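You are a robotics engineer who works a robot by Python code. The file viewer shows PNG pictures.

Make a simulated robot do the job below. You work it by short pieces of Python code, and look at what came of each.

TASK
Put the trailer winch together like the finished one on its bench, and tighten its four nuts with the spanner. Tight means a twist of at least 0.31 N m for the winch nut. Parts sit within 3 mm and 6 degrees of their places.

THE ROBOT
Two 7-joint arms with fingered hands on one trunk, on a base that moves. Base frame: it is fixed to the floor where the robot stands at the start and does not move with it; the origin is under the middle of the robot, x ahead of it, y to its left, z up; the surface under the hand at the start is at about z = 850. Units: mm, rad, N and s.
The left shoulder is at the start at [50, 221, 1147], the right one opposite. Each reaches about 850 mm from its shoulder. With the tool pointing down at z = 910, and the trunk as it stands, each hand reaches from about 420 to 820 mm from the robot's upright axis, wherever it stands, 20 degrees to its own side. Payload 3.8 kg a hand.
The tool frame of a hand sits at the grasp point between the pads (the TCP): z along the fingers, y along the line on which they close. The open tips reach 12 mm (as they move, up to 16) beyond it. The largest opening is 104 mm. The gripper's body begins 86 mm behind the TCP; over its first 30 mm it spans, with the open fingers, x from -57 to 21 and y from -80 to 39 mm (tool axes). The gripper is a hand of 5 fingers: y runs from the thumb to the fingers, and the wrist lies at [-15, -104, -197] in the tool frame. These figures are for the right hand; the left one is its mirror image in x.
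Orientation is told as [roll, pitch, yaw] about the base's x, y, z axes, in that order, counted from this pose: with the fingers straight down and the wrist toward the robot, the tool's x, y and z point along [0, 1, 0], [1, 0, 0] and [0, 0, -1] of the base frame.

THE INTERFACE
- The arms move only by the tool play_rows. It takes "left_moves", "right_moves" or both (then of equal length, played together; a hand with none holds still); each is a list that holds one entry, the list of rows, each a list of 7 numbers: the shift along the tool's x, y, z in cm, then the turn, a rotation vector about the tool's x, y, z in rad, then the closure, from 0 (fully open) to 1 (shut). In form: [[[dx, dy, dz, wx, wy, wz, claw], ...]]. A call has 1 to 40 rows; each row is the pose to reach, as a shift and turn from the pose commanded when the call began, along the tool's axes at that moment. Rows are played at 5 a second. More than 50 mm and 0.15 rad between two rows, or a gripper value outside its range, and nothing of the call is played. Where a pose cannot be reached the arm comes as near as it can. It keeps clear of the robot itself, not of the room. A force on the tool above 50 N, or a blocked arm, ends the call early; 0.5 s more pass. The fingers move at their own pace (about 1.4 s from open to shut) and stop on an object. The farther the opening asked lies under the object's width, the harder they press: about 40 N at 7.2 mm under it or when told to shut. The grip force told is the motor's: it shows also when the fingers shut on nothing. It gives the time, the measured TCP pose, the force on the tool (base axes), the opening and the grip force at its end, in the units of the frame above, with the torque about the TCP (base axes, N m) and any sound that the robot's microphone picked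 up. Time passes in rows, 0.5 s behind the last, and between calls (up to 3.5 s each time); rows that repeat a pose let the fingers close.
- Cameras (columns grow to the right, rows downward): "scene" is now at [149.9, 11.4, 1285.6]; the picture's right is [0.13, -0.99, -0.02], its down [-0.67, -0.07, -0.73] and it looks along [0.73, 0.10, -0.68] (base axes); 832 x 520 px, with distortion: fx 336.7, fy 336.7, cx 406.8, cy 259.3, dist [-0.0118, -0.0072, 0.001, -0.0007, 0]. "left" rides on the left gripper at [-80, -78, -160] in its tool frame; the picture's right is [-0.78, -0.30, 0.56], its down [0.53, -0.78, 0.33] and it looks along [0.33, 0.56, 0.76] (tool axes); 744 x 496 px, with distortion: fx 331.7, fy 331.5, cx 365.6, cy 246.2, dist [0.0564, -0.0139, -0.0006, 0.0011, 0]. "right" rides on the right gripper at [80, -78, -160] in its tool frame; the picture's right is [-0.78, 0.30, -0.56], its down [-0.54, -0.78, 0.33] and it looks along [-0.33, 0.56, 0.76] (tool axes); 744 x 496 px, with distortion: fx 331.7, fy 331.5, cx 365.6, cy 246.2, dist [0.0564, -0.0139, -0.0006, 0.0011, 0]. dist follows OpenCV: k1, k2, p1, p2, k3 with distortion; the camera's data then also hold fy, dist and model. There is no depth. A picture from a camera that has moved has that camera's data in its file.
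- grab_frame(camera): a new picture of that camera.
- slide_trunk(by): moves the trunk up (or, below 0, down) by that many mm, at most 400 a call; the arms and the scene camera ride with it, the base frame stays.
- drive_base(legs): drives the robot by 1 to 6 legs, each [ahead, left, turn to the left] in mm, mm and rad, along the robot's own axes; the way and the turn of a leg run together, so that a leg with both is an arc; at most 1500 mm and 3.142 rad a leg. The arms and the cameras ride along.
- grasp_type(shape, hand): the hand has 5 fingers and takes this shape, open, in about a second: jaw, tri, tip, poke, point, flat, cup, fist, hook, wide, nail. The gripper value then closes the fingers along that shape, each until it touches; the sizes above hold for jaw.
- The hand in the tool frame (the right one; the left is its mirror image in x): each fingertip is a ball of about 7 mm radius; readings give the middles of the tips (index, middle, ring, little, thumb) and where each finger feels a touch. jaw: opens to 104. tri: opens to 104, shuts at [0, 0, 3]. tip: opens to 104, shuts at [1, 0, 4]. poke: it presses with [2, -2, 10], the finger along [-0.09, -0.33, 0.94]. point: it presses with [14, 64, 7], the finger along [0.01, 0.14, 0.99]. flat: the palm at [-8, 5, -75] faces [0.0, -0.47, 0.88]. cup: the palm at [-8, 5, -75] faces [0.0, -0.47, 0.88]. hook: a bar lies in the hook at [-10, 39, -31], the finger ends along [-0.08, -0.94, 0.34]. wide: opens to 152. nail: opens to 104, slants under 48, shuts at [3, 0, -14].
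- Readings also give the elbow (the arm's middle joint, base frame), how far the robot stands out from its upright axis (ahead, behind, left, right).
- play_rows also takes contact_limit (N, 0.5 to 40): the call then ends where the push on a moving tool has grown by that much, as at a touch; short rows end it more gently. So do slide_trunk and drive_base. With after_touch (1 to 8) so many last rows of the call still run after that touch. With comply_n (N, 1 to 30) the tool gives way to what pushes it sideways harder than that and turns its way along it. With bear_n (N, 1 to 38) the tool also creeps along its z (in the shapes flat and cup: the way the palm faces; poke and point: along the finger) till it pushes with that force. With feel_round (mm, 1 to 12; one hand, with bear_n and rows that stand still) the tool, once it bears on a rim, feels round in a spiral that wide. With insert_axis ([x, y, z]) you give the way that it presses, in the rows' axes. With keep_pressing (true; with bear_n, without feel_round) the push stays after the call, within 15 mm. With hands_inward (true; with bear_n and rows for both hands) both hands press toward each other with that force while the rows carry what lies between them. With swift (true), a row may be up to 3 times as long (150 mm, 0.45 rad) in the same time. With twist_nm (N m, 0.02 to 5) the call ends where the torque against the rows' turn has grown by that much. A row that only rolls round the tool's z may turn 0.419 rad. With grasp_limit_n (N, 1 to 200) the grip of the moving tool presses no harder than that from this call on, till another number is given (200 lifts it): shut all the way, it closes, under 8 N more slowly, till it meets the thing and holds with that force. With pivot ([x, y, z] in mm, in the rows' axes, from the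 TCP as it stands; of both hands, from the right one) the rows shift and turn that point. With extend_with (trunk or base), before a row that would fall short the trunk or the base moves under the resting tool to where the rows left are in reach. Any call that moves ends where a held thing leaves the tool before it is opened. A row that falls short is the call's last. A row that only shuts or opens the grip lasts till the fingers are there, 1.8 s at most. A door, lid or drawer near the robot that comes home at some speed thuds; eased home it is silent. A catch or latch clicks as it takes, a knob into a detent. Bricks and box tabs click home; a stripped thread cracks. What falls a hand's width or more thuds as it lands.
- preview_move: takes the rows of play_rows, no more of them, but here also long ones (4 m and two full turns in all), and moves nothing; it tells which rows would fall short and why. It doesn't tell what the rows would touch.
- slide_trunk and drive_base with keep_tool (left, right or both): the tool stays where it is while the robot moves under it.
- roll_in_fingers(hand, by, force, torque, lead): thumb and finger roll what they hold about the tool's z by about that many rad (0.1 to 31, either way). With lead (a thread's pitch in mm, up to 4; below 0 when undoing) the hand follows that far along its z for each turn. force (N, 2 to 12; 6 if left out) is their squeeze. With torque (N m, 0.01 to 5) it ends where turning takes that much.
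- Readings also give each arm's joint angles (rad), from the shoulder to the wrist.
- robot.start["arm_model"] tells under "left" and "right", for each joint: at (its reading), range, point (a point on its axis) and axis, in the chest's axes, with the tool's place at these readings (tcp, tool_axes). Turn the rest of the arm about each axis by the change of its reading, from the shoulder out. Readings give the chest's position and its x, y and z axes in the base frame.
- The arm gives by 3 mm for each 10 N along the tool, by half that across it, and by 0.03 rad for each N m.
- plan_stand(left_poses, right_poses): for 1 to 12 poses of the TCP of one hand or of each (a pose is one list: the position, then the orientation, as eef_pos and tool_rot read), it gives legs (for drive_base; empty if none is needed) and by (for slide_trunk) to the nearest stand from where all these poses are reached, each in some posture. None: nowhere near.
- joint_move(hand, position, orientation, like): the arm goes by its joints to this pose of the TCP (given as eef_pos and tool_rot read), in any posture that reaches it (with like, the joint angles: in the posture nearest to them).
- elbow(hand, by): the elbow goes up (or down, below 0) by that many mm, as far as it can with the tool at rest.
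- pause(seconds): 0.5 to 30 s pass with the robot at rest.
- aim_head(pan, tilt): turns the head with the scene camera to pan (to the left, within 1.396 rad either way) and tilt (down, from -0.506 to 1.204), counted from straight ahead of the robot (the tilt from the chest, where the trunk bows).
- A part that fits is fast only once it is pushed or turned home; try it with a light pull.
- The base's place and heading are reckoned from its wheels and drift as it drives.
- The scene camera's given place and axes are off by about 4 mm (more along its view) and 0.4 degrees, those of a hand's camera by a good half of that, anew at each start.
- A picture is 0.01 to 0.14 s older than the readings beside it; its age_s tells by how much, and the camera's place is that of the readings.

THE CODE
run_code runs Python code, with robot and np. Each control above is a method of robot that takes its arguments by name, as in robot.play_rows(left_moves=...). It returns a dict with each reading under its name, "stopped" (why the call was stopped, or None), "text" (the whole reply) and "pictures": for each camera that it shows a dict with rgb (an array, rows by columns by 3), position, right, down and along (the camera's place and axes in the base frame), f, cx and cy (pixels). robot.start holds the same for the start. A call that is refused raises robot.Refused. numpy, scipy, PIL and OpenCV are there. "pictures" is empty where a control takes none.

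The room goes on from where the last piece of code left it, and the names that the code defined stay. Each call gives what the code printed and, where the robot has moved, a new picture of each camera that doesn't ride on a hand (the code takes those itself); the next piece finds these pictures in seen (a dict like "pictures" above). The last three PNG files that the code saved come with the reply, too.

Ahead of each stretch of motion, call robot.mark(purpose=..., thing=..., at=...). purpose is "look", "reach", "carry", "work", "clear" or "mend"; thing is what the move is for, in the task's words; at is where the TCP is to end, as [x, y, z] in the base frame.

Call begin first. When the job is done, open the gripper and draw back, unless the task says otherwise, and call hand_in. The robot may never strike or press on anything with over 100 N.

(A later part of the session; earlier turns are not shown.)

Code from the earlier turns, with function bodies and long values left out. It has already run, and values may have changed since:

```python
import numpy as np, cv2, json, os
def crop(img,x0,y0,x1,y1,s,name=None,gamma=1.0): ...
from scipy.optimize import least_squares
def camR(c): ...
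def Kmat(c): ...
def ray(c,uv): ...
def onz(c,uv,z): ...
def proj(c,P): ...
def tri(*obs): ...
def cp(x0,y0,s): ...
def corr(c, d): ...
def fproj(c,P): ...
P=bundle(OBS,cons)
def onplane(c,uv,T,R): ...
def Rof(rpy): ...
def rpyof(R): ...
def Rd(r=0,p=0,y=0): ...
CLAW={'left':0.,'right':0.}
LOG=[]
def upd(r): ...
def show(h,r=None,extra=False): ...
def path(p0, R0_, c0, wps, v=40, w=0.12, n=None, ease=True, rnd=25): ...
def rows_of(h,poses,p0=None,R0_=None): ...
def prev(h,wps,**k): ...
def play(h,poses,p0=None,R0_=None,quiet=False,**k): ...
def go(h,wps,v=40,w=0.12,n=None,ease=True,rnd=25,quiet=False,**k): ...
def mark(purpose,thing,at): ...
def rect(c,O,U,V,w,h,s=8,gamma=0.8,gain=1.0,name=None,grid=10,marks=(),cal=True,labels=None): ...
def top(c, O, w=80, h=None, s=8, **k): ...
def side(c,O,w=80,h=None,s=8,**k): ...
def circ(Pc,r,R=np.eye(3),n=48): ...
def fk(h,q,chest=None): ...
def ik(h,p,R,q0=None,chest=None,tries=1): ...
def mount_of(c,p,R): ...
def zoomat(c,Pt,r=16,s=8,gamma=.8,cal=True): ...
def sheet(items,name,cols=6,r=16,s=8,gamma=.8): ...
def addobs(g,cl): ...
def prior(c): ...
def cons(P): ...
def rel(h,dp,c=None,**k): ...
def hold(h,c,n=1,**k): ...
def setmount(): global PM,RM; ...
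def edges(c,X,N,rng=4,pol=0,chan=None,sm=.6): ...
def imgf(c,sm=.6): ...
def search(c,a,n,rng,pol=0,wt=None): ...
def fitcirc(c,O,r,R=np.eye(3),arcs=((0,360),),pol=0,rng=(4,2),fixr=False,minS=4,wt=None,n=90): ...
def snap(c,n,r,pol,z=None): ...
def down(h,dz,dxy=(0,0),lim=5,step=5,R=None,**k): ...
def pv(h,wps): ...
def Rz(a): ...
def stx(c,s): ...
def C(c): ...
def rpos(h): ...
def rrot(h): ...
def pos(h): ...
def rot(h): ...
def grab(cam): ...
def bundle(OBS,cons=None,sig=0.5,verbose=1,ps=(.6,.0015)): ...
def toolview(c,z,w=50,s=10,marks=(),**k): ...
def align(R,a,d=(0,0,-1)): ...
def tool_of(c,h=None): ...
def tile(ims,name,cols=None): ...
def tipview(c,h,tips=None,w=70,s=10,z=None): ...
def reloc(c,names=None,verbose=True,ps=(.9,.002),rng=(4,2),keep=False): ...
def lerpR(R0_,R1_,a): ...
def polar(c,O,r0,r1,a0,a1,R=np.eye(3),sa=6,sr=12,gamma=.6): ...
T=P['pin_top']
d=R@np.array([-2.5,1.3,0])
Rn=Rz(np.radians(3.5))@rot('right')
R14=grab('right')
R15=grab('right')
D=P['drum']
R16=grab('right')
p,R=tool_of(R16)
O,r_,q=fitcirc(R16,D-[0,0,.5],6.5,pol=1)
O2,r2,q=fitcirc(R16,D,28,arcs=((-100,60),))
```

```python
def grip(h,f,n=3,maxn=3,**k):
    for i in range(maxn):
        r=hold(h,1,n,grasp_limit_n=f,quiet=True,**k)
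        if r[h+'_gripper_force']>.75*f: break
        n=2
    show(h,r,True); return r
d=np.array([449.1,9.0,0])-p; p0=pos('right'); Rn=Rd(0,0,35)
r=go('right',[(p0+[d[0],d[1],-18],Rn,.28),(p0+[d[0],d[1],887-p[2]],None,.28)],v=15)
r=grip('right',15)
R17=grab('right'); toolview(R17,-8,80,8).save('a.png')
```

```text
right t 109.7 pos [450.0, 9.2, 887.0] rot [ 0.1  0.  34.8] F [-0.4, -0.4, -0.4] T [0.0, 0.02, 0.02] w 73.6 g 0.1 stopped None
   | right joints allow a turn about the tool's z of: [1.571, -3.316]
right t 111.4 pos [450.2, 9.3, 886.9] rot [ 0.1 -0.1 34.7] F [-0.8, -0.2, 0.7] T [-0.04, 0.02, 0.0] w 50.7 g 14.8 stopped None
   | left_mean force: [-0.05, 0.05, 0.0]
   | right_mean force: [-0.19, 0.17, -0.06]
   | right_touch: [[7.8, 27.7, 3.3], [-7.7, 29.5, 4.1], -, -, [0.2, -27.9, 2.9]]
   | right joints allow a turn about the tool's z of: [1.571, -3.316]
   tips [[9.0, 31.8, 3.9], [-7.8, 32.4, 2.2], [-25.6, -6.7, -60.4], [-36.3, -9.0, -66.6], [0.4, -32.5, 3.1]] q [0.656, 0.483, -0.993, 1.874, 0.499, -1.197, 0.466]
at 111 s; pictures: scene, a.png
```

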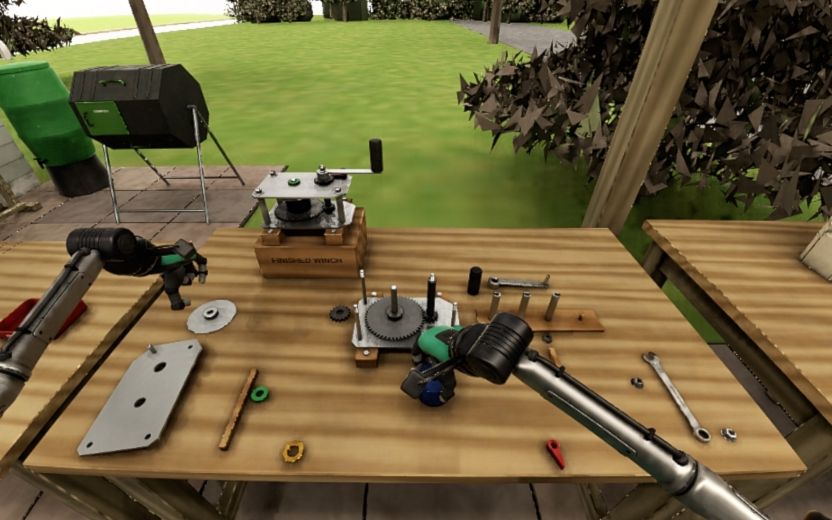

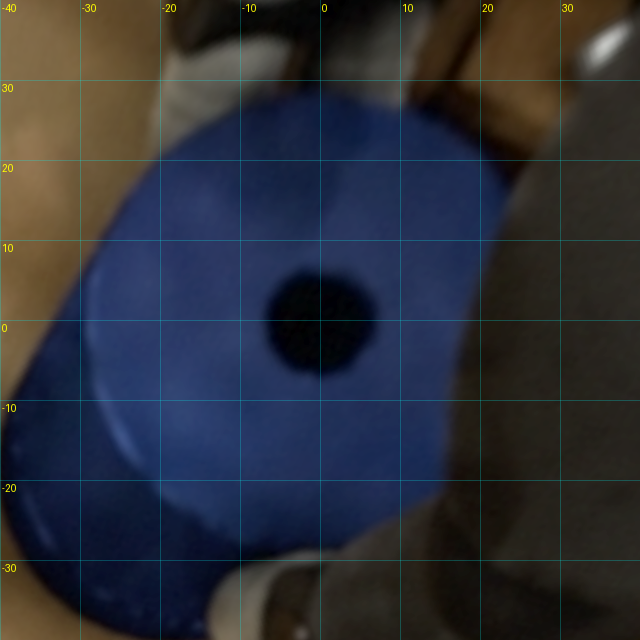

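```python
A_=P['axle_top']; mark('carry','drum',(A_[0],A_[1],936))
p=pos('right')
r=go('right',[(p+[-2,0,50],None,None),(p+[10,8,140],None,None),((A_[0],A_[1],1022),None,None)],v=35,rnd=25); show('right',r,True)
R18=grab('right'); reloc(R18,keep=True); p,R=tool_of(R18); print('axle in tool',R.T@(A_-p))
O,r_,q=fitcirc(R18,p+R@[0,0,-7.7],6.6,R,pol=1); print(R.T@(O-p),r_,q)
O2,r2,q=fitcirc(R18,p+R@[0,0,37.5],28.5,R,arcs=((-100,10),),fixr=True); print(R.T@(O2-p),r2,q)
tile([toolview(R18,-8,90,7,marks=[circ(O,r_,R),circ(O2,r2,R)]),crop(R18['rgb'],0,0,744,496,1.3)],'a.png')
```

```text
right t 114.0 pos [575.2, 99.6, 1023.7] rot [ 0.1  0.1 34.8] F [-0.1, 0.1, -1.8] T [0.02, 0.0, -0.01] w 49.6 g 15.5 stopped None
   | right_touch: [[8.6, 28.1, 3.6], [-9.5, 28.4, 4.4], -, -, [-0.2, -27.7, 3.2]]
   | right joints allow a turn about the tool's z of: [1.396, -1.047]
right t 114.0 pos [575.2, 99.6, 1023.7] rot [ 0.1  0.1 34.8] F [-0.1, 0.1, -1.8] T [0.02, 0.0, -0.01] w 49.6 g 15.5 stopped None
   | right_touch: [[8.6, 28.1, 3.6], [-9.5, 28.4, 4.4], -, -, [-0.2, -27.7, 3.2]]
   | right joints allow a turn about the tool's z of: [1.396, -1.047]
   tips [[9.0, 31.8, 3.9], [-8.8, 33.4, 4.2], [-24.8, -4.9, -65.5], [-37.4, -6.7, -70.8], [0.4, -32.5, 3.1]] q [1.122, 0.042, -0.922, 1.265, 0.67, -1.311, 0.304]
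reloc [-0.72 -0.27  0.66] [-0.03 -0.1   0.1 ] [('FL_top', [0.2, -0.0]), ('BL_top', [-0.1, 0.1]), ('boltFL', [-0.2, -0.2]), ('boltBL', [-0.1, 0.2])]
axle in tool [-1.99 -0.1  49.05]
[ 0.11 -0.39 -7.7 ] 6.527301353386087 (90, 68, 0.27)
[-0.56 -0.35 37.5 ] 28.5 (27, 27, 0.14)
at 114 s; pictures: scene, a.png
```

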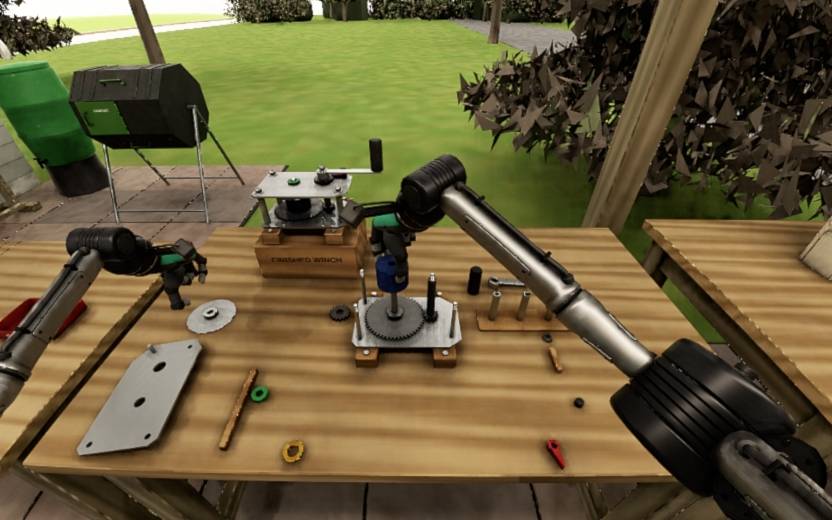

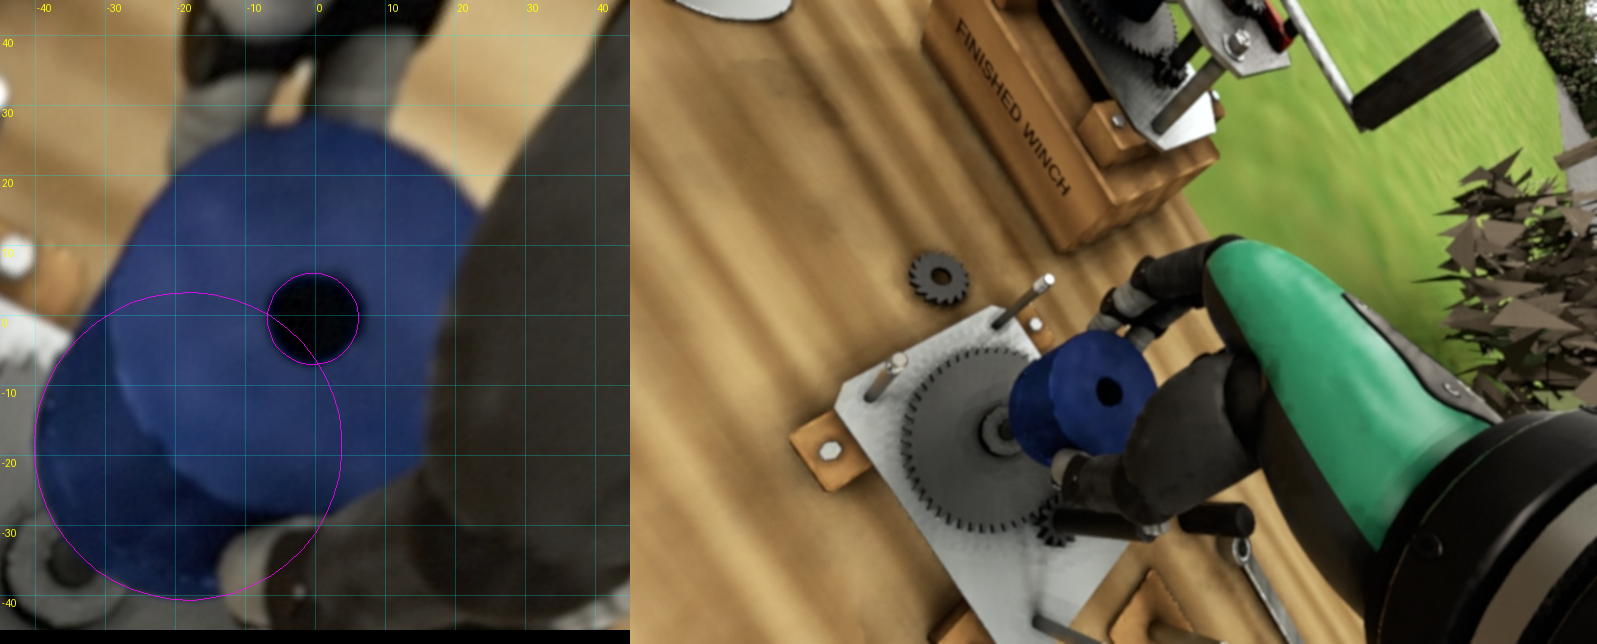

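```python
d=R@np.array([-1.7,.25,0])
r=down('right',91,d[:2],lim=5,step=5)
R19=grab('right'); reloc(R19,keep=True); p,R=tool_of(R19); print(p)
crop(R19['rgb'],150,130,550,496,2.4,'a.png')
```

```text
right t 118.7 pos [576.6, 97.6, 936.4] rot [-0.1 -0.1 34.8] F [0.3, -0.1, 0.7] T [0.01, -0.03, -0.05] w 49.7 g 15.6 stopped stopped in row 19 (right hand): the force on the tool changed by as much as was asked; the commanded pose now lies on the row's line, as far along as the tool got
   | right_touch: [[7.3, 27.8, 3.5], [-8.4, 28.0, 3.5], -, -, [-0.5, -29.2, 2.9]]
   | right joints allow a turn about the tool's z of: [1.396, -0.873]
   | stopped in row 19 (right hand): the force on the tool changed by as much as was asked; the commanded pose now lies on the row's line, as far along as the tool got
reloc [-1.76 -0.28  1.36] [-0.04 -0.04  0.03] [('FL_top', [-0.1, -0.2]), ('BL_top', [-0.1, 0.3]), ('boltFL', [0.1, -0.0]), ('boltBL', [-0.0, 0.0])]
[577.15  98.42 935.  ]
at 119 s; pictures: scene, a.png
```

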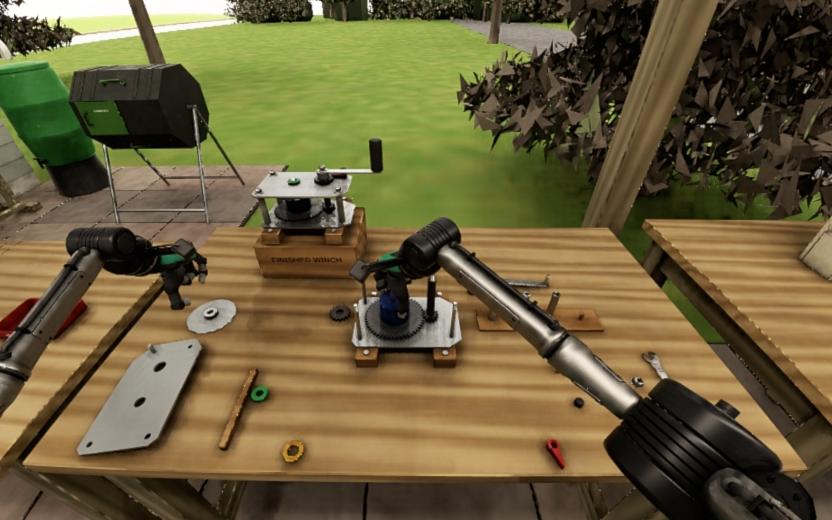

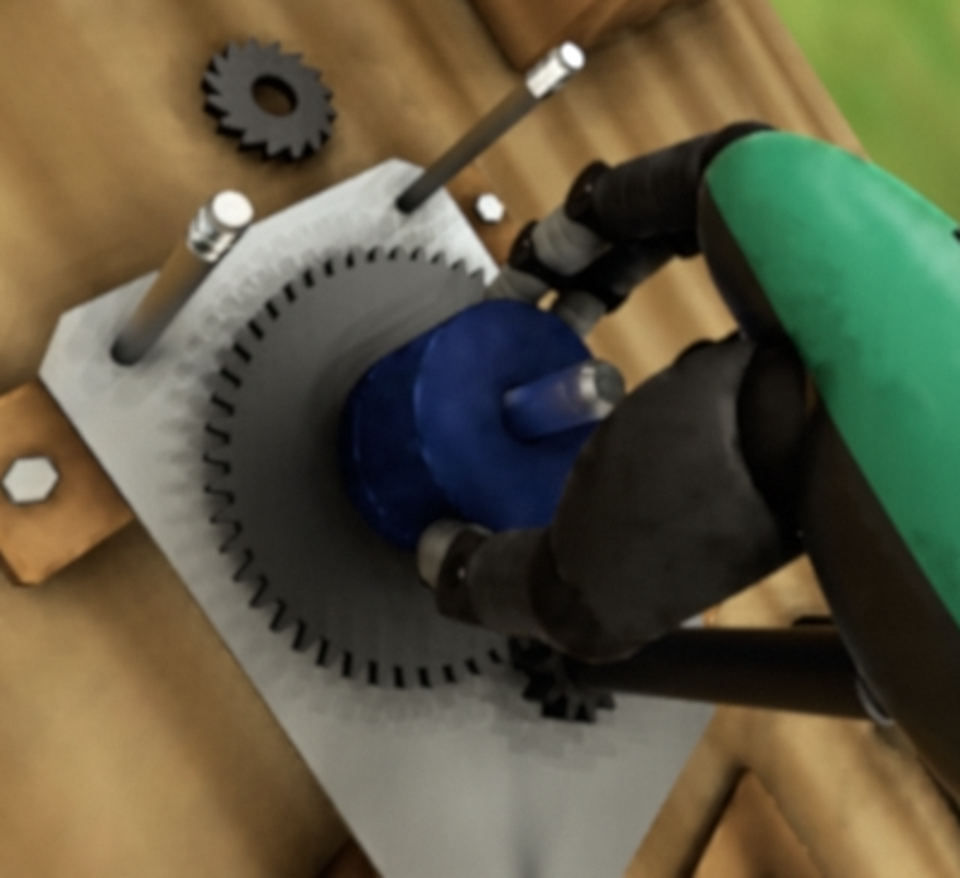

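```python
mark('clear','drum',(577,98,1030))
r=hold('right',.3,1,quiet=True)
Sp=P['sp1']; mark('reach','spacer',(Sp[0],Sp[1],915))
p=pos('right')
r=go('right',[(p+[0,0,60],None,.3),(p+[5,-10,105],None,.4),((625,-80,1035),Rd(0,0,5),.62),((Sp[0]-1,Sp[1],1000),Rd(0,0,0),None),((Sp[0]-1,Sp[1],952),None,.66)],v=36,rnd=15)
R20=grab('right'); reloc(R20,keep=True); p,R=tool_of(R20)
O,r_,q=fitcirc(R20,Sp,7,pol=-1); print(O,r_,q,p)
O2,r2,q=fitcirc(R20,Sp-[0,0,.5],4.3,pol=1); print(O2,r2,q)
tile([top(R20,Sp,40,s=14,grid=5,marks=[circ(O,r_),circ(O2,r2)]),side(R20,Sp-[0,0,35],50,110,5),crop(R20['rgb'],0,0,744,496,1.2)],'a.png')
for n,y in(('FR_top',0),('FL_top',40),('BL_top',45)): print(n,pv('right',[(P[n]+[0,0,70],Rd(0,0,y)),(P[n]+[0,0,-32],Rd(0,0,y))]))
```

```text
right t 123.6 pos [629.2, -101.7, 950.6] rot [-0.2 -0.1  0.3] F [0.1, 1.0, 0.6] T [-0.02, -0.02, -0.02] w 35.8 g 0.0 stopped None
   | right joints allow a turn about the tool's z of: [1.396, -1.396]
reloc [-0.16  0.    0.46] [ 0.01 -0.05 -0.  ] [('pin_top', [0.0, 0.0]), ('boltBR', [-0.1, -0.0])]
[ 631.45 -102.35  929.77] 6.997898419332737 (74, 54, 0.27) [ 629.2  -101.82  950.74]
[ 632.1  -102.67  929.27] 4.126768614585114 (90, 90, 0.18)
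FR_top every row is in reach
FL_top every row is in reach
BL_top every row is in reach
at 124 s; pictures: scene, a.png
```

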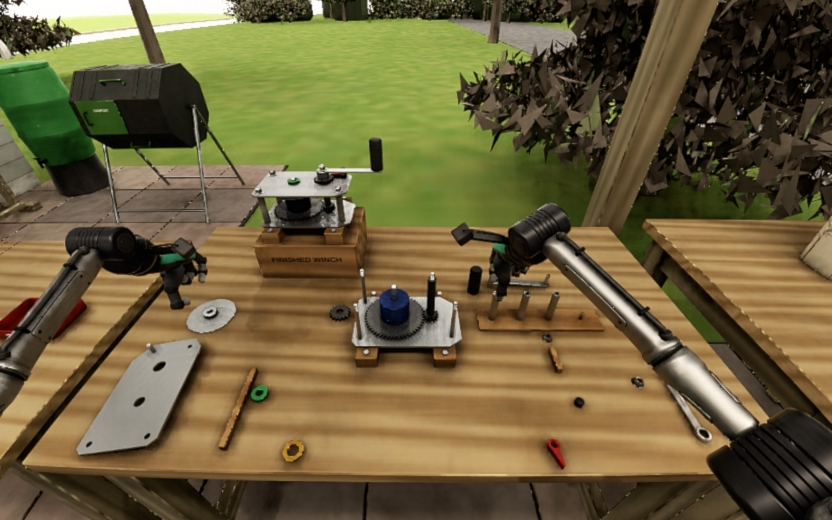

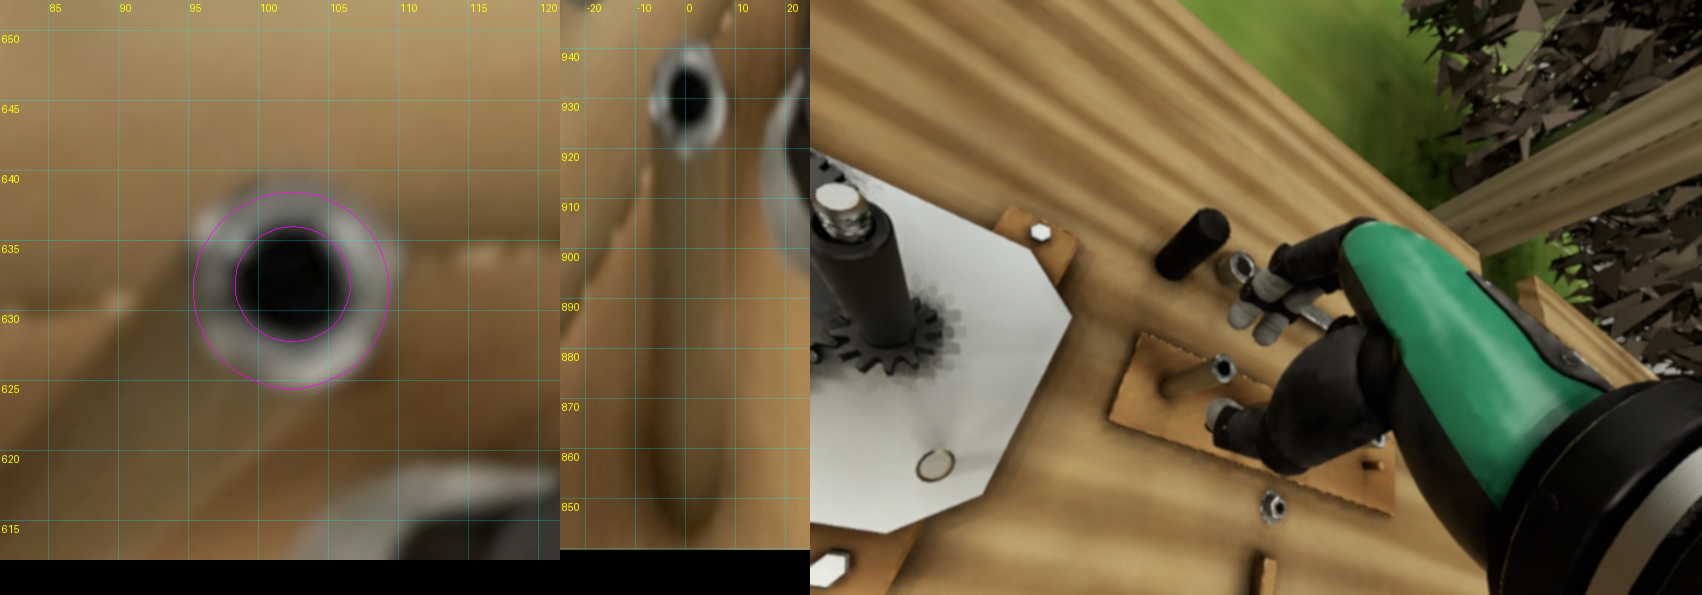

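```python
def take_rod(h,c,O,z,f=8,off=(.7,.3)):
    p,R=tool_of(c); d=O-(p+R@[off[0],off[1],0]); d[2]=z-p[2]; p0,R0_=pos(h),rot(h)
    ps=path(p0,R0_,CLAW[h],[(p0+d*[1,1,.5],None,None),(p0+d,None,.72)],v=16,rnd=5)
    q=p0+d; r=play(h,ps+[(q,R0_,.8),(q,R0_,1),(q,R0_,1),(q,R0_,1)],grasp_limit_n=f,quiet=True)
    if r[h+'_gripper_force']<.7*f: r=hold(h,1,2,quiet=True)
    show(h,r,True); return r
r=take_rod('right',R20,np.array([631.9,-102.5,930]),915.5)
R21=grab('right'); toolview(R21,-14.3,90,8).save('a.png')
```

```text
right t 127.2 pos [630.9, -103.1, 916.1] rot [-0.2 -0.1  0.3] F [-0.6, 0.0, 0.4] T [0.01, 0.01, 0.03] w 8.0 g 7.4 stopped None
   | left_mean force: [-0.14, -0.06, -0.06]
   | right_mean force: [0.12, 0.0, 0.1]
   | right_touch: [[6.4, 7.3, 3.9], [-4.8, 6.4, 3.0], -, -, [-0.1, -5.8, 3.7]]
   | right joints allow a turn about the tool's z of: [1.222, -1.396]
   tips [[8.2, 10.7, 4.8], [-9.7, 9.5, 2.5], [-25.6, -7.0, -60.8], [-35.7, -7.9, -67.1], [0.1, -10.8, 2.9]] q [0.909, 0.339, -0.843, 1.3, 0.408, -1.22, 0.675]
at 127 s; pictures: scene, a.png
```

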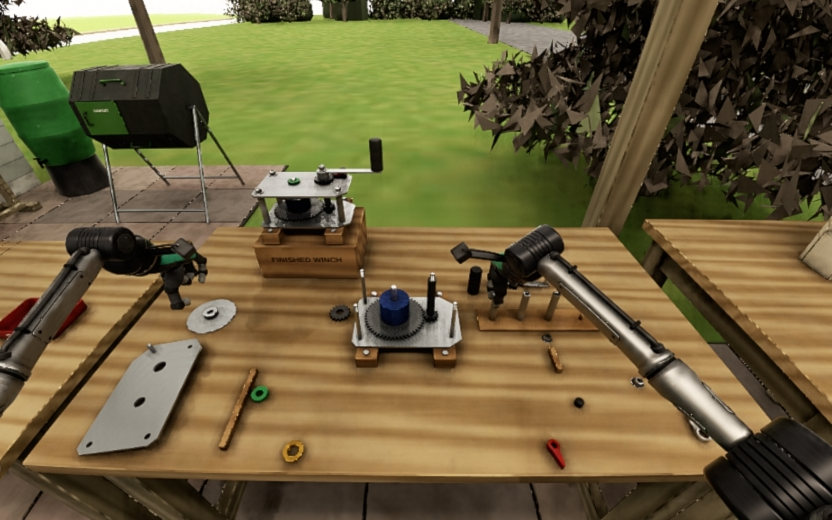

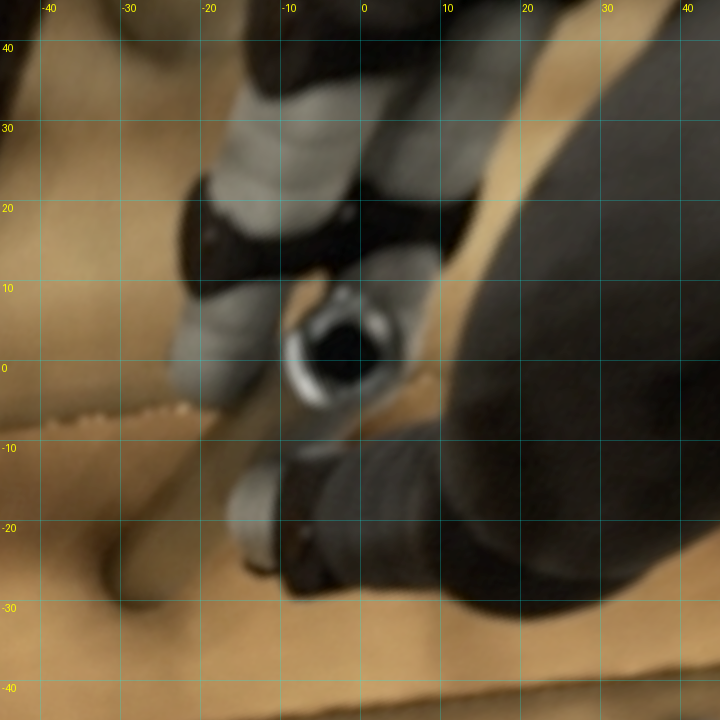

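```python
def fitrod(c,top,bot,r,span=(.45,.97),rng=(5,2),R=None):
    """fit the silhouette of a rod between 3D points top and bot; lateral shifts of both ends across the view"""
    cc=C(c); o=cc['position']; top=np.array(top,float); bot=np.array(bot,float)
    for rg in rng:
        ax=(bot-top)/np.linalg.norm(bot-top); u=np.cross(ax,bot-o); u/=np.linalg.norm(u)
        t=np.linspace(*span,20); t=np.r_[t,t]; sg=np.r_[np.ones(20),-np.ones(20)]
        X=top+t[:,None]*(bot-top)+sg[:,None]*r*u; a=fproj(cc,X); tt=fproj(cc,X+ax*.5)-a; nn=np.stack([tt[:,1],-tt[:,0]],1); nn/=np.linalg.norm(nn,axis=1)[:,None]
        q,s=search(c,a,nn,rg); ok=s>3
        f=lambda x:((fproj(cc,X+(x[0]*t+x[1]*sg)[:,None]*u)-q)*nn).sum(1)[ok]
        z=least_squares(f,np.zeros(2),loss='cauchy',f_scale=.4); bot=bot+z.x[0]*u; r=r+z.x[1]
    return bot,r,int((np.abs(z.fun)<.6).sum())
def rod_view(c,ztop,zbot,T,r=7,w=30):
    p,R=tool_of(c); O,r_,q=fitcirc(c,p+R@[1,.5,ztop+.5],4.1,R,pol=1); print('top',R.T@(O-p),round(r_,2),q,' stud in tool',R.T@(T-p))
    return [toolview(c,ztop,w,16,grid=5,marks=[circ(O,r_,R)]),toolview(c,zbot,w,16,grid=5,gamma=.7,marks=[circ(p+R@[0,0,zbot],r,R)])]
T=P['BL_top']; mark('carry','spacer',(T[0],T[1],944))
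p=pos('right')
r=go('right',[(p+[0,0,38],None,None),(p+[0,25,125],Rd(0,0,8),None),((T[0]+6,T[1]-50,1050),Rd(0,0,36),None),((T[0],T[1]-1,1043),Rd(0,0,40),None)],v=35,rnd=15); show('right',r,True)
R22=grab('right'); S11=grab('scene'); reloc(R22,keep=True)
tile(rod_view(R22,-14.3,58.5,T)+[rod_view(R21,-14.3,58.5,T)[1],side(S11,T+[0,0,20],50,80,6)],'a.png')
```

```text
right t 128.8 pos [630.2, -73.4, 1033.6] rot [0.3 0.1 8. ] F [0.2, 0.2, 0.7] T [0.01, -0.01, -0.02] w 0.0 g 2.2 stopped stopped in row 6 (right hand): the held thing left the tool; the commanded pose is now the measured one
   | right joints allow a turn about the tool's z of: [1.396, -1.396]
   | stopped in row 6 (right hand): the held thing left the tool; the commanded pose is now the measured one
right t 128.8 pos [630.2, -73.4, 1033.6] rot [0.3 0.1 8. ] F [0.2, 0.2, 0.7] T [0.01, -0.01, -0.02] w 0.0 g 2.2 stopped stopped in row 6 (right hand): the held thing left the tool; the commanded pose is now the measured one
   | right joints allow a turn about the tool's z of: [1.396, -1.396]
   | stopped in row 6 (right hand): the held thing left the tool; the commanded pose is now the measured one
   tips [[8.7, 5.0, 4.1], [-8.9, 5.1, 4.5], [-25.7, -7.0, -55.7], [-36.0, -8.4, -61.7], [0.0, -7.1, 2.2]] q [1.073, 0.293, -0.771, 1.367, 0.545, -1.419, 0.522]
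reloc [-1.59 -0.16  0.7 ] [ 0.02 -0.01 -0.07] [('pin_top', [-0.1, -0.1]), ('boltFR', [0.1, -0.1]), ('boltBR', [-0.1, 0.1]), ('boltBL', [-0.0, 0.2])]
top [  1.6    1.64 -13.8 ] 4.47 (42, 27, 0.27)  stud in tool [240.57  19.2   59.88]
top [  1.39   1.11 -13.8 ] 3.98 (70, 64, 0.2)  stud in tool [271.94 -13.47 -59.38]
at 129 s; pictures: scene, a.png
```

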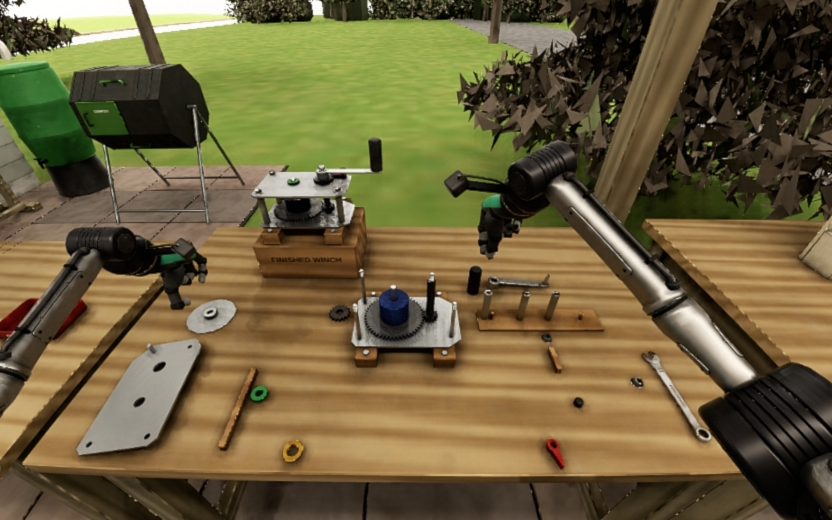

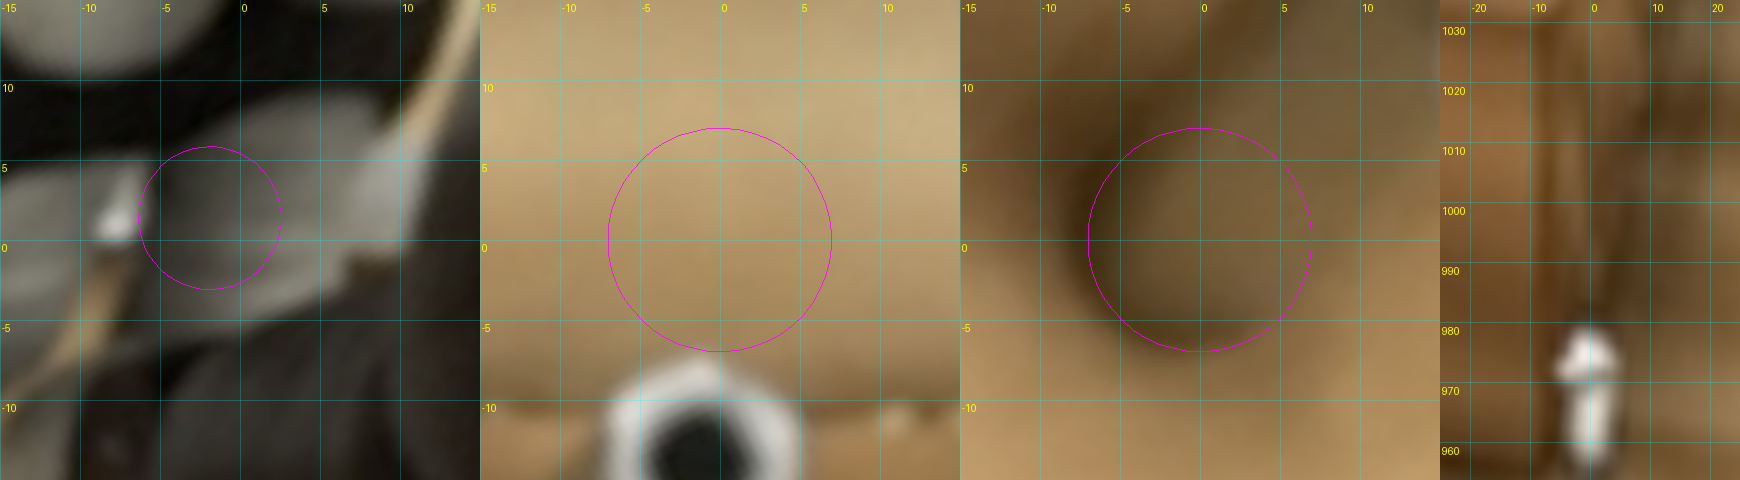

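```python
print(LOG[-1]['text'][-500:])
tile([crop(R22['rgb'],180,200,420,440,3.5),crop(S11['rgb'],460,270,570,345,9)],'a.png')
tile([top(R22,(632,-95,930),60,s=10,grid=5),top(R22,(632,-95,857),60,s=10,grid=5),side(S11,(632,-95,890),70,100,6)],'b.png')
```

```text
9, 0.522]
right_elbow: [281.4, -286.8, 1120.7]
right joints allow a turn about the tool's z of: [1.396, -1.396]
trunk travel left (down, up): [-322.0, 135.0]
robot x, y, heading: [0.5, 0.1, 0.002]
stands out: [678.0, 317.0, 569.0, 365.0]
chest position: [-14.2, -0.4, 1250.7]
chest axes: [[0.9988, 0.0008, -0.0496], [-0.0007, 1.0, 0.0011], [0.0496, -0.001, 0.9988]]
head pan, tilt: [0.127, 0.606]
stopped in row 6 (right hand): the held thing left the tool; the commanded pose is now the measured one
at 129 s; pictures: a.png, b.png
```

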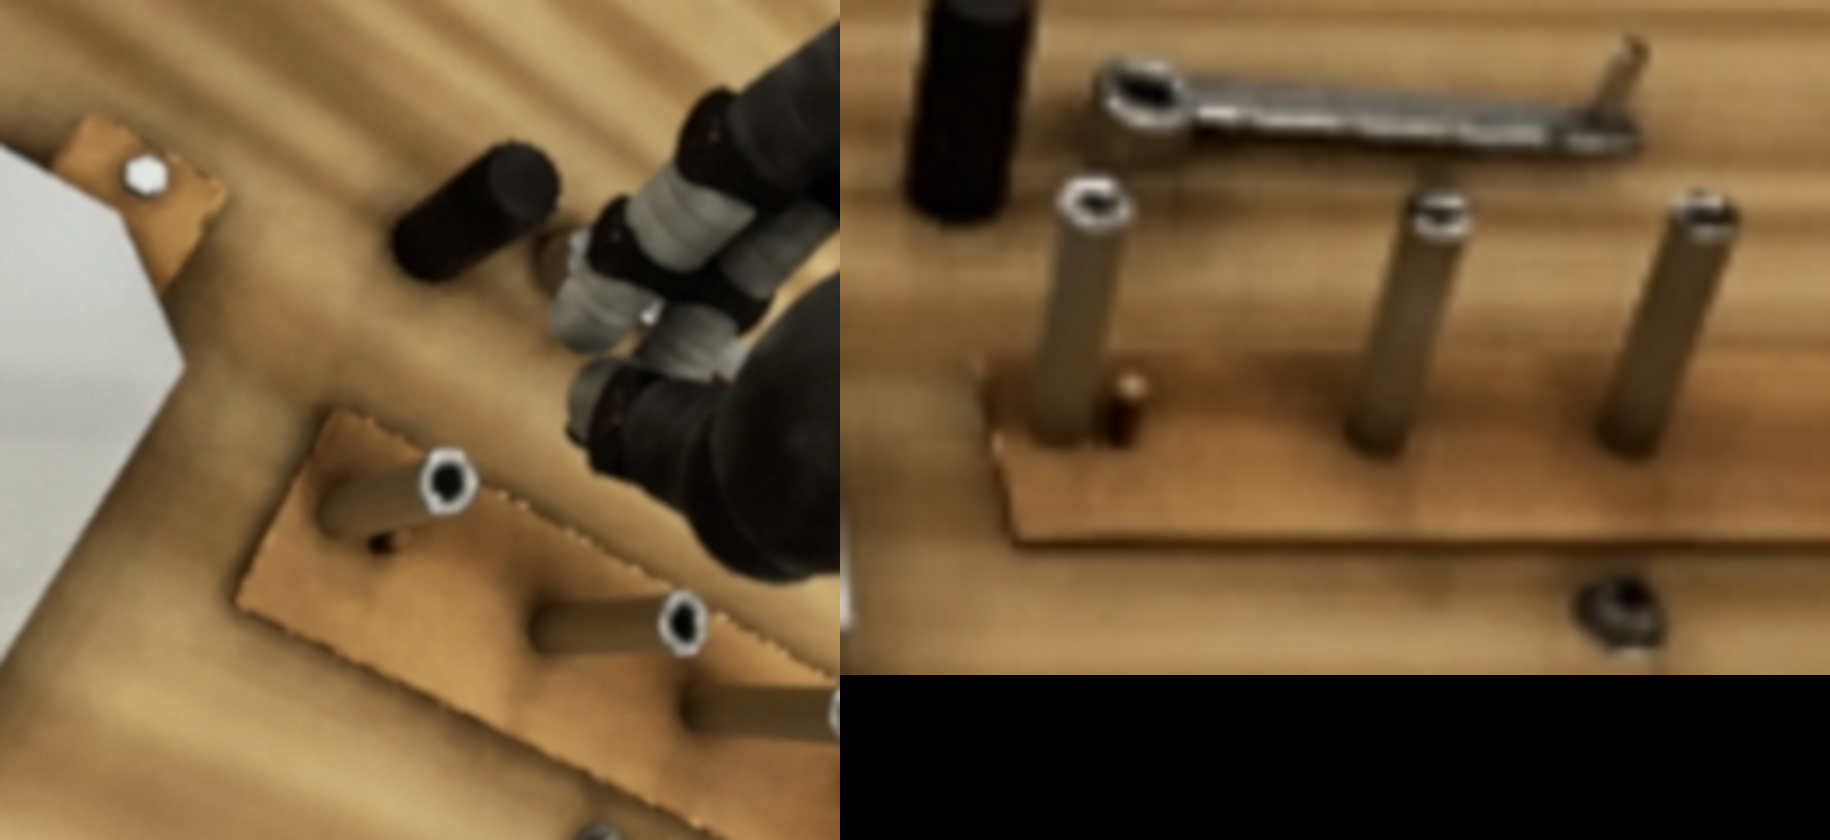

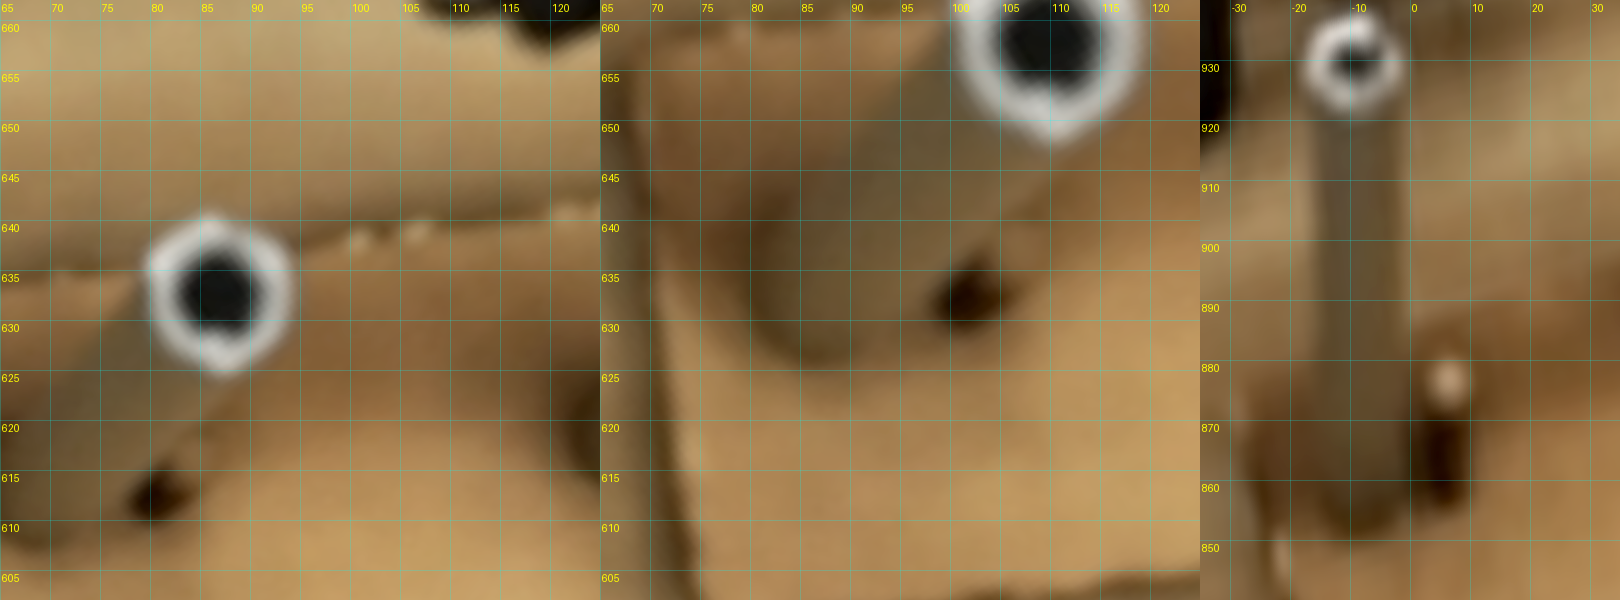

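```python
O,r_,q=fitcirc(R22,(632.7,-86.7,929.3),4.1,pol=1); print(O,r_,q)
mark('mend','spacer',(O[0],O[1],908))
r=go('right',[((O[0]-1,O[1],985),Rd(0,0,8),.66),((O[0]-1,O[1],950),None,.66)],v=30)
R23=grab('right'); reloc(R23,keep=True)
O,r_,q=fitcirc(R23,O,4.1,pol=1); print(O,r_,q)
r=take_rod('right',R23,O,908,f=11,off=(.4,.6))
R24=grab('right')
p,R=pos('right'),rot('right')
r=play('right',[(p+[0,0,z],R,1) for z in (2,5,8,11)]); show('right',r,True)
R25=grab('right')
tile([toolview(R24,-21.8,90,8),toolview(R25,-21.8,90,8)],'a.png')
```

```text
[632.91 -87.16 929.3 ] 4.142112775219764 (90, 90, 0.2)
right t 130.3 pos [632.5, -87.7, 949.1] rot [-0.3  0.1  7.9] F [0.2, 0.0, -0.2] T [-0.02, 0.0, -0.03] w 34.5 g 0.2 stopped None
   | right joints allow a turn about the tool's z of: [1.396, -1.222]
reloc [-1.68 -0.27  0.39] [-0.01  0.06 -0.05] [('pin_top', [-0.2, 0.1]), ('FR_top', [0.1, -0.2]), ('boltFR', [-0.0, -0.0]), ('boltBR', [0.2, 0.2])]
[632.25 -86.39 929.3 ] 3.9115280004451436 (90, 89, 0.14)
right t 134.4 pos [631.2, -87.5, 908.4] rot [-0.3  0.   7.9] F [-0.5, -0.3, -0.3] T [-0.02, -0.03, -0.02] w 6.9 g 8.2 stopped None
   | left_mean force: [-0.05, 0.05, -0.01]
   | right_mean force: [0.26, -0.14, 0.1]
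   | right_touch: [[5.3, 4.8, 4.0], [-5.8, 5.8, 4.4], -, -, [-0.6, -6.2, 3.5]]
   | right joints allow a turn about the tool's z of: [1.396, -1.222]
   tips [[8.9, 8.5, 3.5], [-9.1, 10.5, 4.3], [-25.0, -5.9, -63.7], [-37.3, -6.0, -68.9], [0.2, -11.9, 2.2]] q [0.895, 0.305, -0.813, 1.265, 0.452, -1.166, 0.517]
right t 135.5 pos [632.2, -88.1, 919.5] rot [-0.3  0.   7.9] F [1.6, -0.2, -0.1] T [0.01, 0.03, -0.01] w 6.9 g 7.4 stopped None
   | right_touch: [[5.0, 5.5, 4.9], [-6.2, 6.2, 4.1], -, -, [0.3, -5.7, 2.7]]
   | right joints allow a turn about the tool's z of: [1.396, -1.222]
right t 135.5 pos [632.2, -88.1, 919.5] rot [-0.3  0.   7.9] F [1.6, -0.2, -0.1] T [0.01, 0.03, -0.01] w 6.9 g 7.4 stopped None
   | right_touch: [[5.0, 5.5, 4.9], [-6.2, 6.2, 4.1], -, -, [0.3, -5.7, 2.7]]
   | right joints allow a turn about the tool's z of: [1.396, -1.222]
   tips [[8.9, 8.5, 3.5], [-9.1, 10.5, 4.3], [-24.8, -5.1, -65.0], [-36.5, -5.3, -69.9], [0.2, -11.9, 2.2]] q [0.906, 0.311, -0.806, 1.285, 0.459, -1.19, 0.515]
at 136 s; pictures: scene, a.png
```

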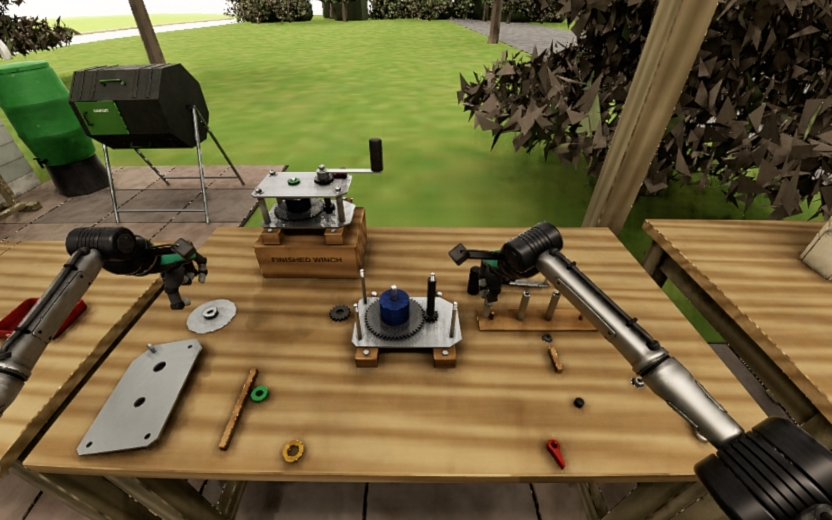

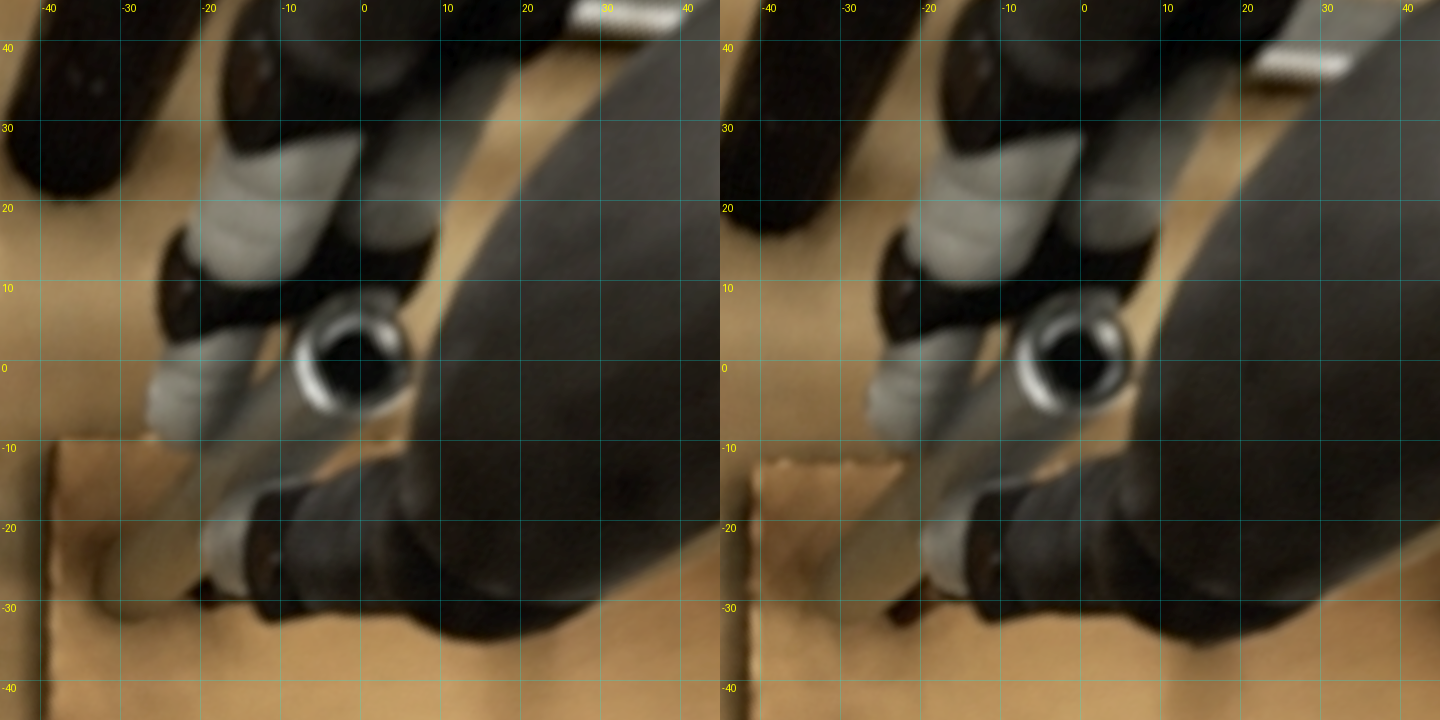

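```python
T=P['BL_top']; mark('carry','spacer',(T[0],T[1],936))
p=pos('right')
r=go('right',[(p+[0,0,30],None,None),(p+[2,25,115],Rd(0,0,12),None),((T[0]+8,T[1]-50,1042),Rd(0,0,36),None),((T[0],T[1]-1,1036),Rd(0,0,40),None)],v=28,rnd=15); show('right',r,True)
R26=grab('right'); S11=grab('scene'); reloc(R26,keep=True)
tile(rod_view(R26,-21.8,51,T)+[rod_view(R24,-21.8,51,T)[1],side(S11,T+[0,0,20],50,80,6)],'a.png')
```

```text
right t 138.9 pos [615.8, 167.0, 1038.2] rot [-0.2  0.  39.6] F [0.8, 0.5, -0.8] T [0.04, 0.0, -0.02] w 7.2 g 11.2 stopped None
   | right_touch: [[5.9, 6.3, 4.5], [-5.2, 5.6, 3.0], -, -, [0.9, -5.9, 2.8]]
   | right joints allow a turn about the tool's z of: [0.698, -0.349]
right t 138.9 pos [615.8, 167.0, 1038.2] rot [-0.2  0.  39.6] F [0.8, 0.5, -0.8] T [0.04, 0.0, -0.02] w 7.2 g 11.2 stopped None
   | right_touch: [[5.9, 6.3, 4.5], [-5.2, 5.6, 3.0], -, -, [0.9, -5.9, 2.8]]
   | right joints allow a turn about the tool's z of: [0.698, -0.349]
   tips [[8.9, 8.5, 3.5], [-8.9, 8.2, 3.8], [-24.8, -5.1, -65.0], [-36.5, -5.3, -69.9], [0.2, -11.9, 2.2]] q [1.442, -0.222, -1.176, 0.656, 1.03, -1.045, 0.143]
reloc [-1.22 -2.5   0.79] [-0.09  0.01  0.13] [('axle_top', [-0.5, -0.2]), ('FL_top', [0.2, -0.2]), ('boltFL', [0.0, -0.0]), ('boltBR', [0.3, 0.9]), ('boltBL', [-0.3, -0.2])]
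top [  2.59  -0.73 -21.3 ] 4.36 (84, 52, 0.32)  stud in tool [-0.19 -0.81 63.09]
top [  0.25  -0.9  -21.3 ] 4.68 (80, 64, 0.27)  stud in tool [255.85  20.11 -66.96]
at 139 s; pictures: scene, a.png
```

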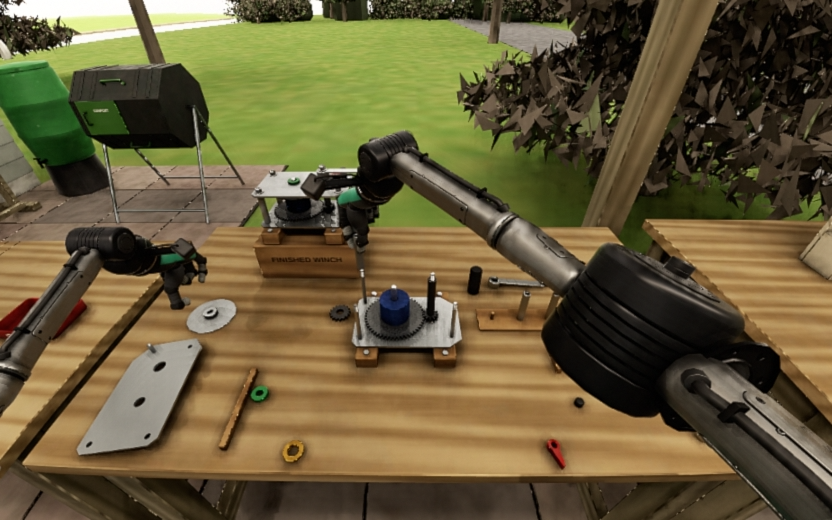

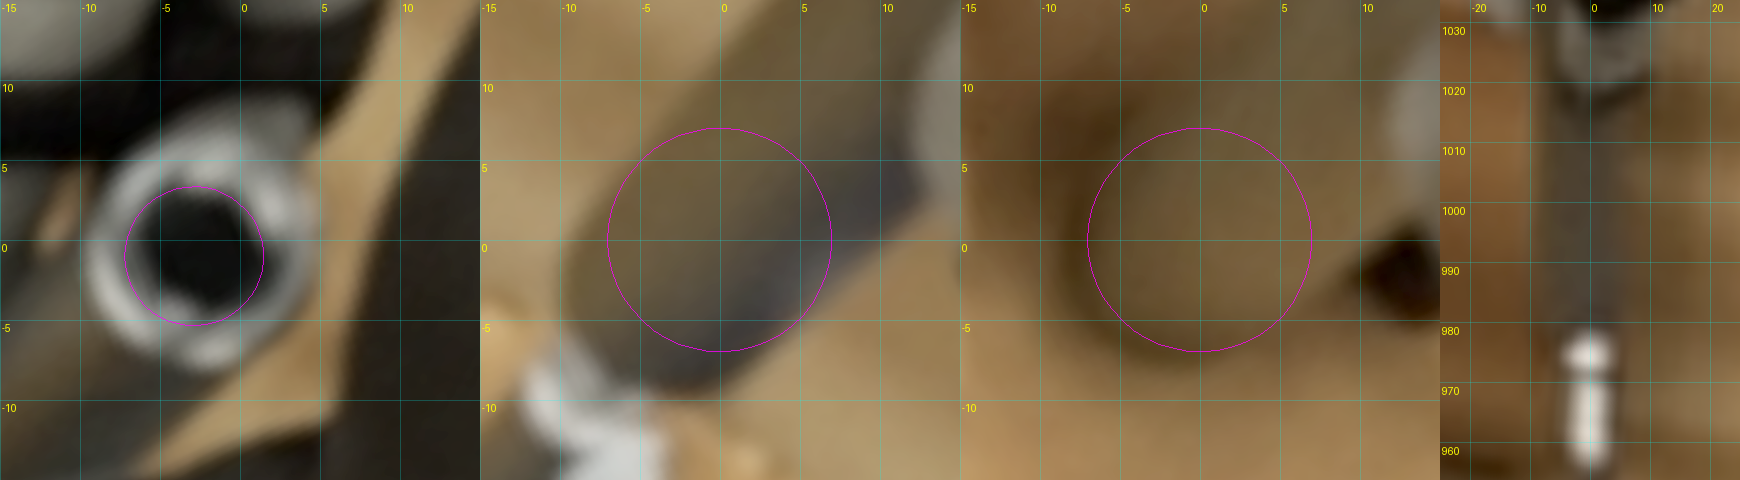

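```python
p,R=tool_of(R26); d=R@np.array([-2.3,1.0,0])
r=rel('right',(d[0],d[1],-5),n=2,ease=False,quiet=True)
r=down('right',99,lim=3,step=5)
R27=grab('right'); reloc(R27,keep=True); p,R=tool_of(R27); print(p)
crop(R27['rgb'],200,170,500,430,3,'a.png')
```

```text
right t 143.2 pos [616.2, 168.5, 965.3] rot [-0.1  0.  39.6] F [-2.4, -0.8, -2.0] T [0.01, -0.03, 0.05] w 7.0 g 11.0 stopped stopped in row 15 (right hand): the force on the tool changed by as much as was asked; the commanded pose now lies on the row's line, as far along as the tool got
   | right_touch: [[5.7, 6.4, 2.2], [-5.4, 5.0, 5.2], -, -, [-0.5, -7.3, 2.9]]
   | right joints allow a turn about the tool's z of: [0.524, -0.175]
   | stopped in row 15 (right hand): the force on the tool changed by as much as was asked; the commanded pose now lies on the row's line, as far along as the tool got
reloc [-0.2  -0.5   0.97] [0.01 0.01 0.06] [('axle_top', [-0.1, 0.1]), ('FL_top', [0.1, -0.1])]
[617.75 168.96 964.93]
at 143 s; pictures: scene, a.png
```

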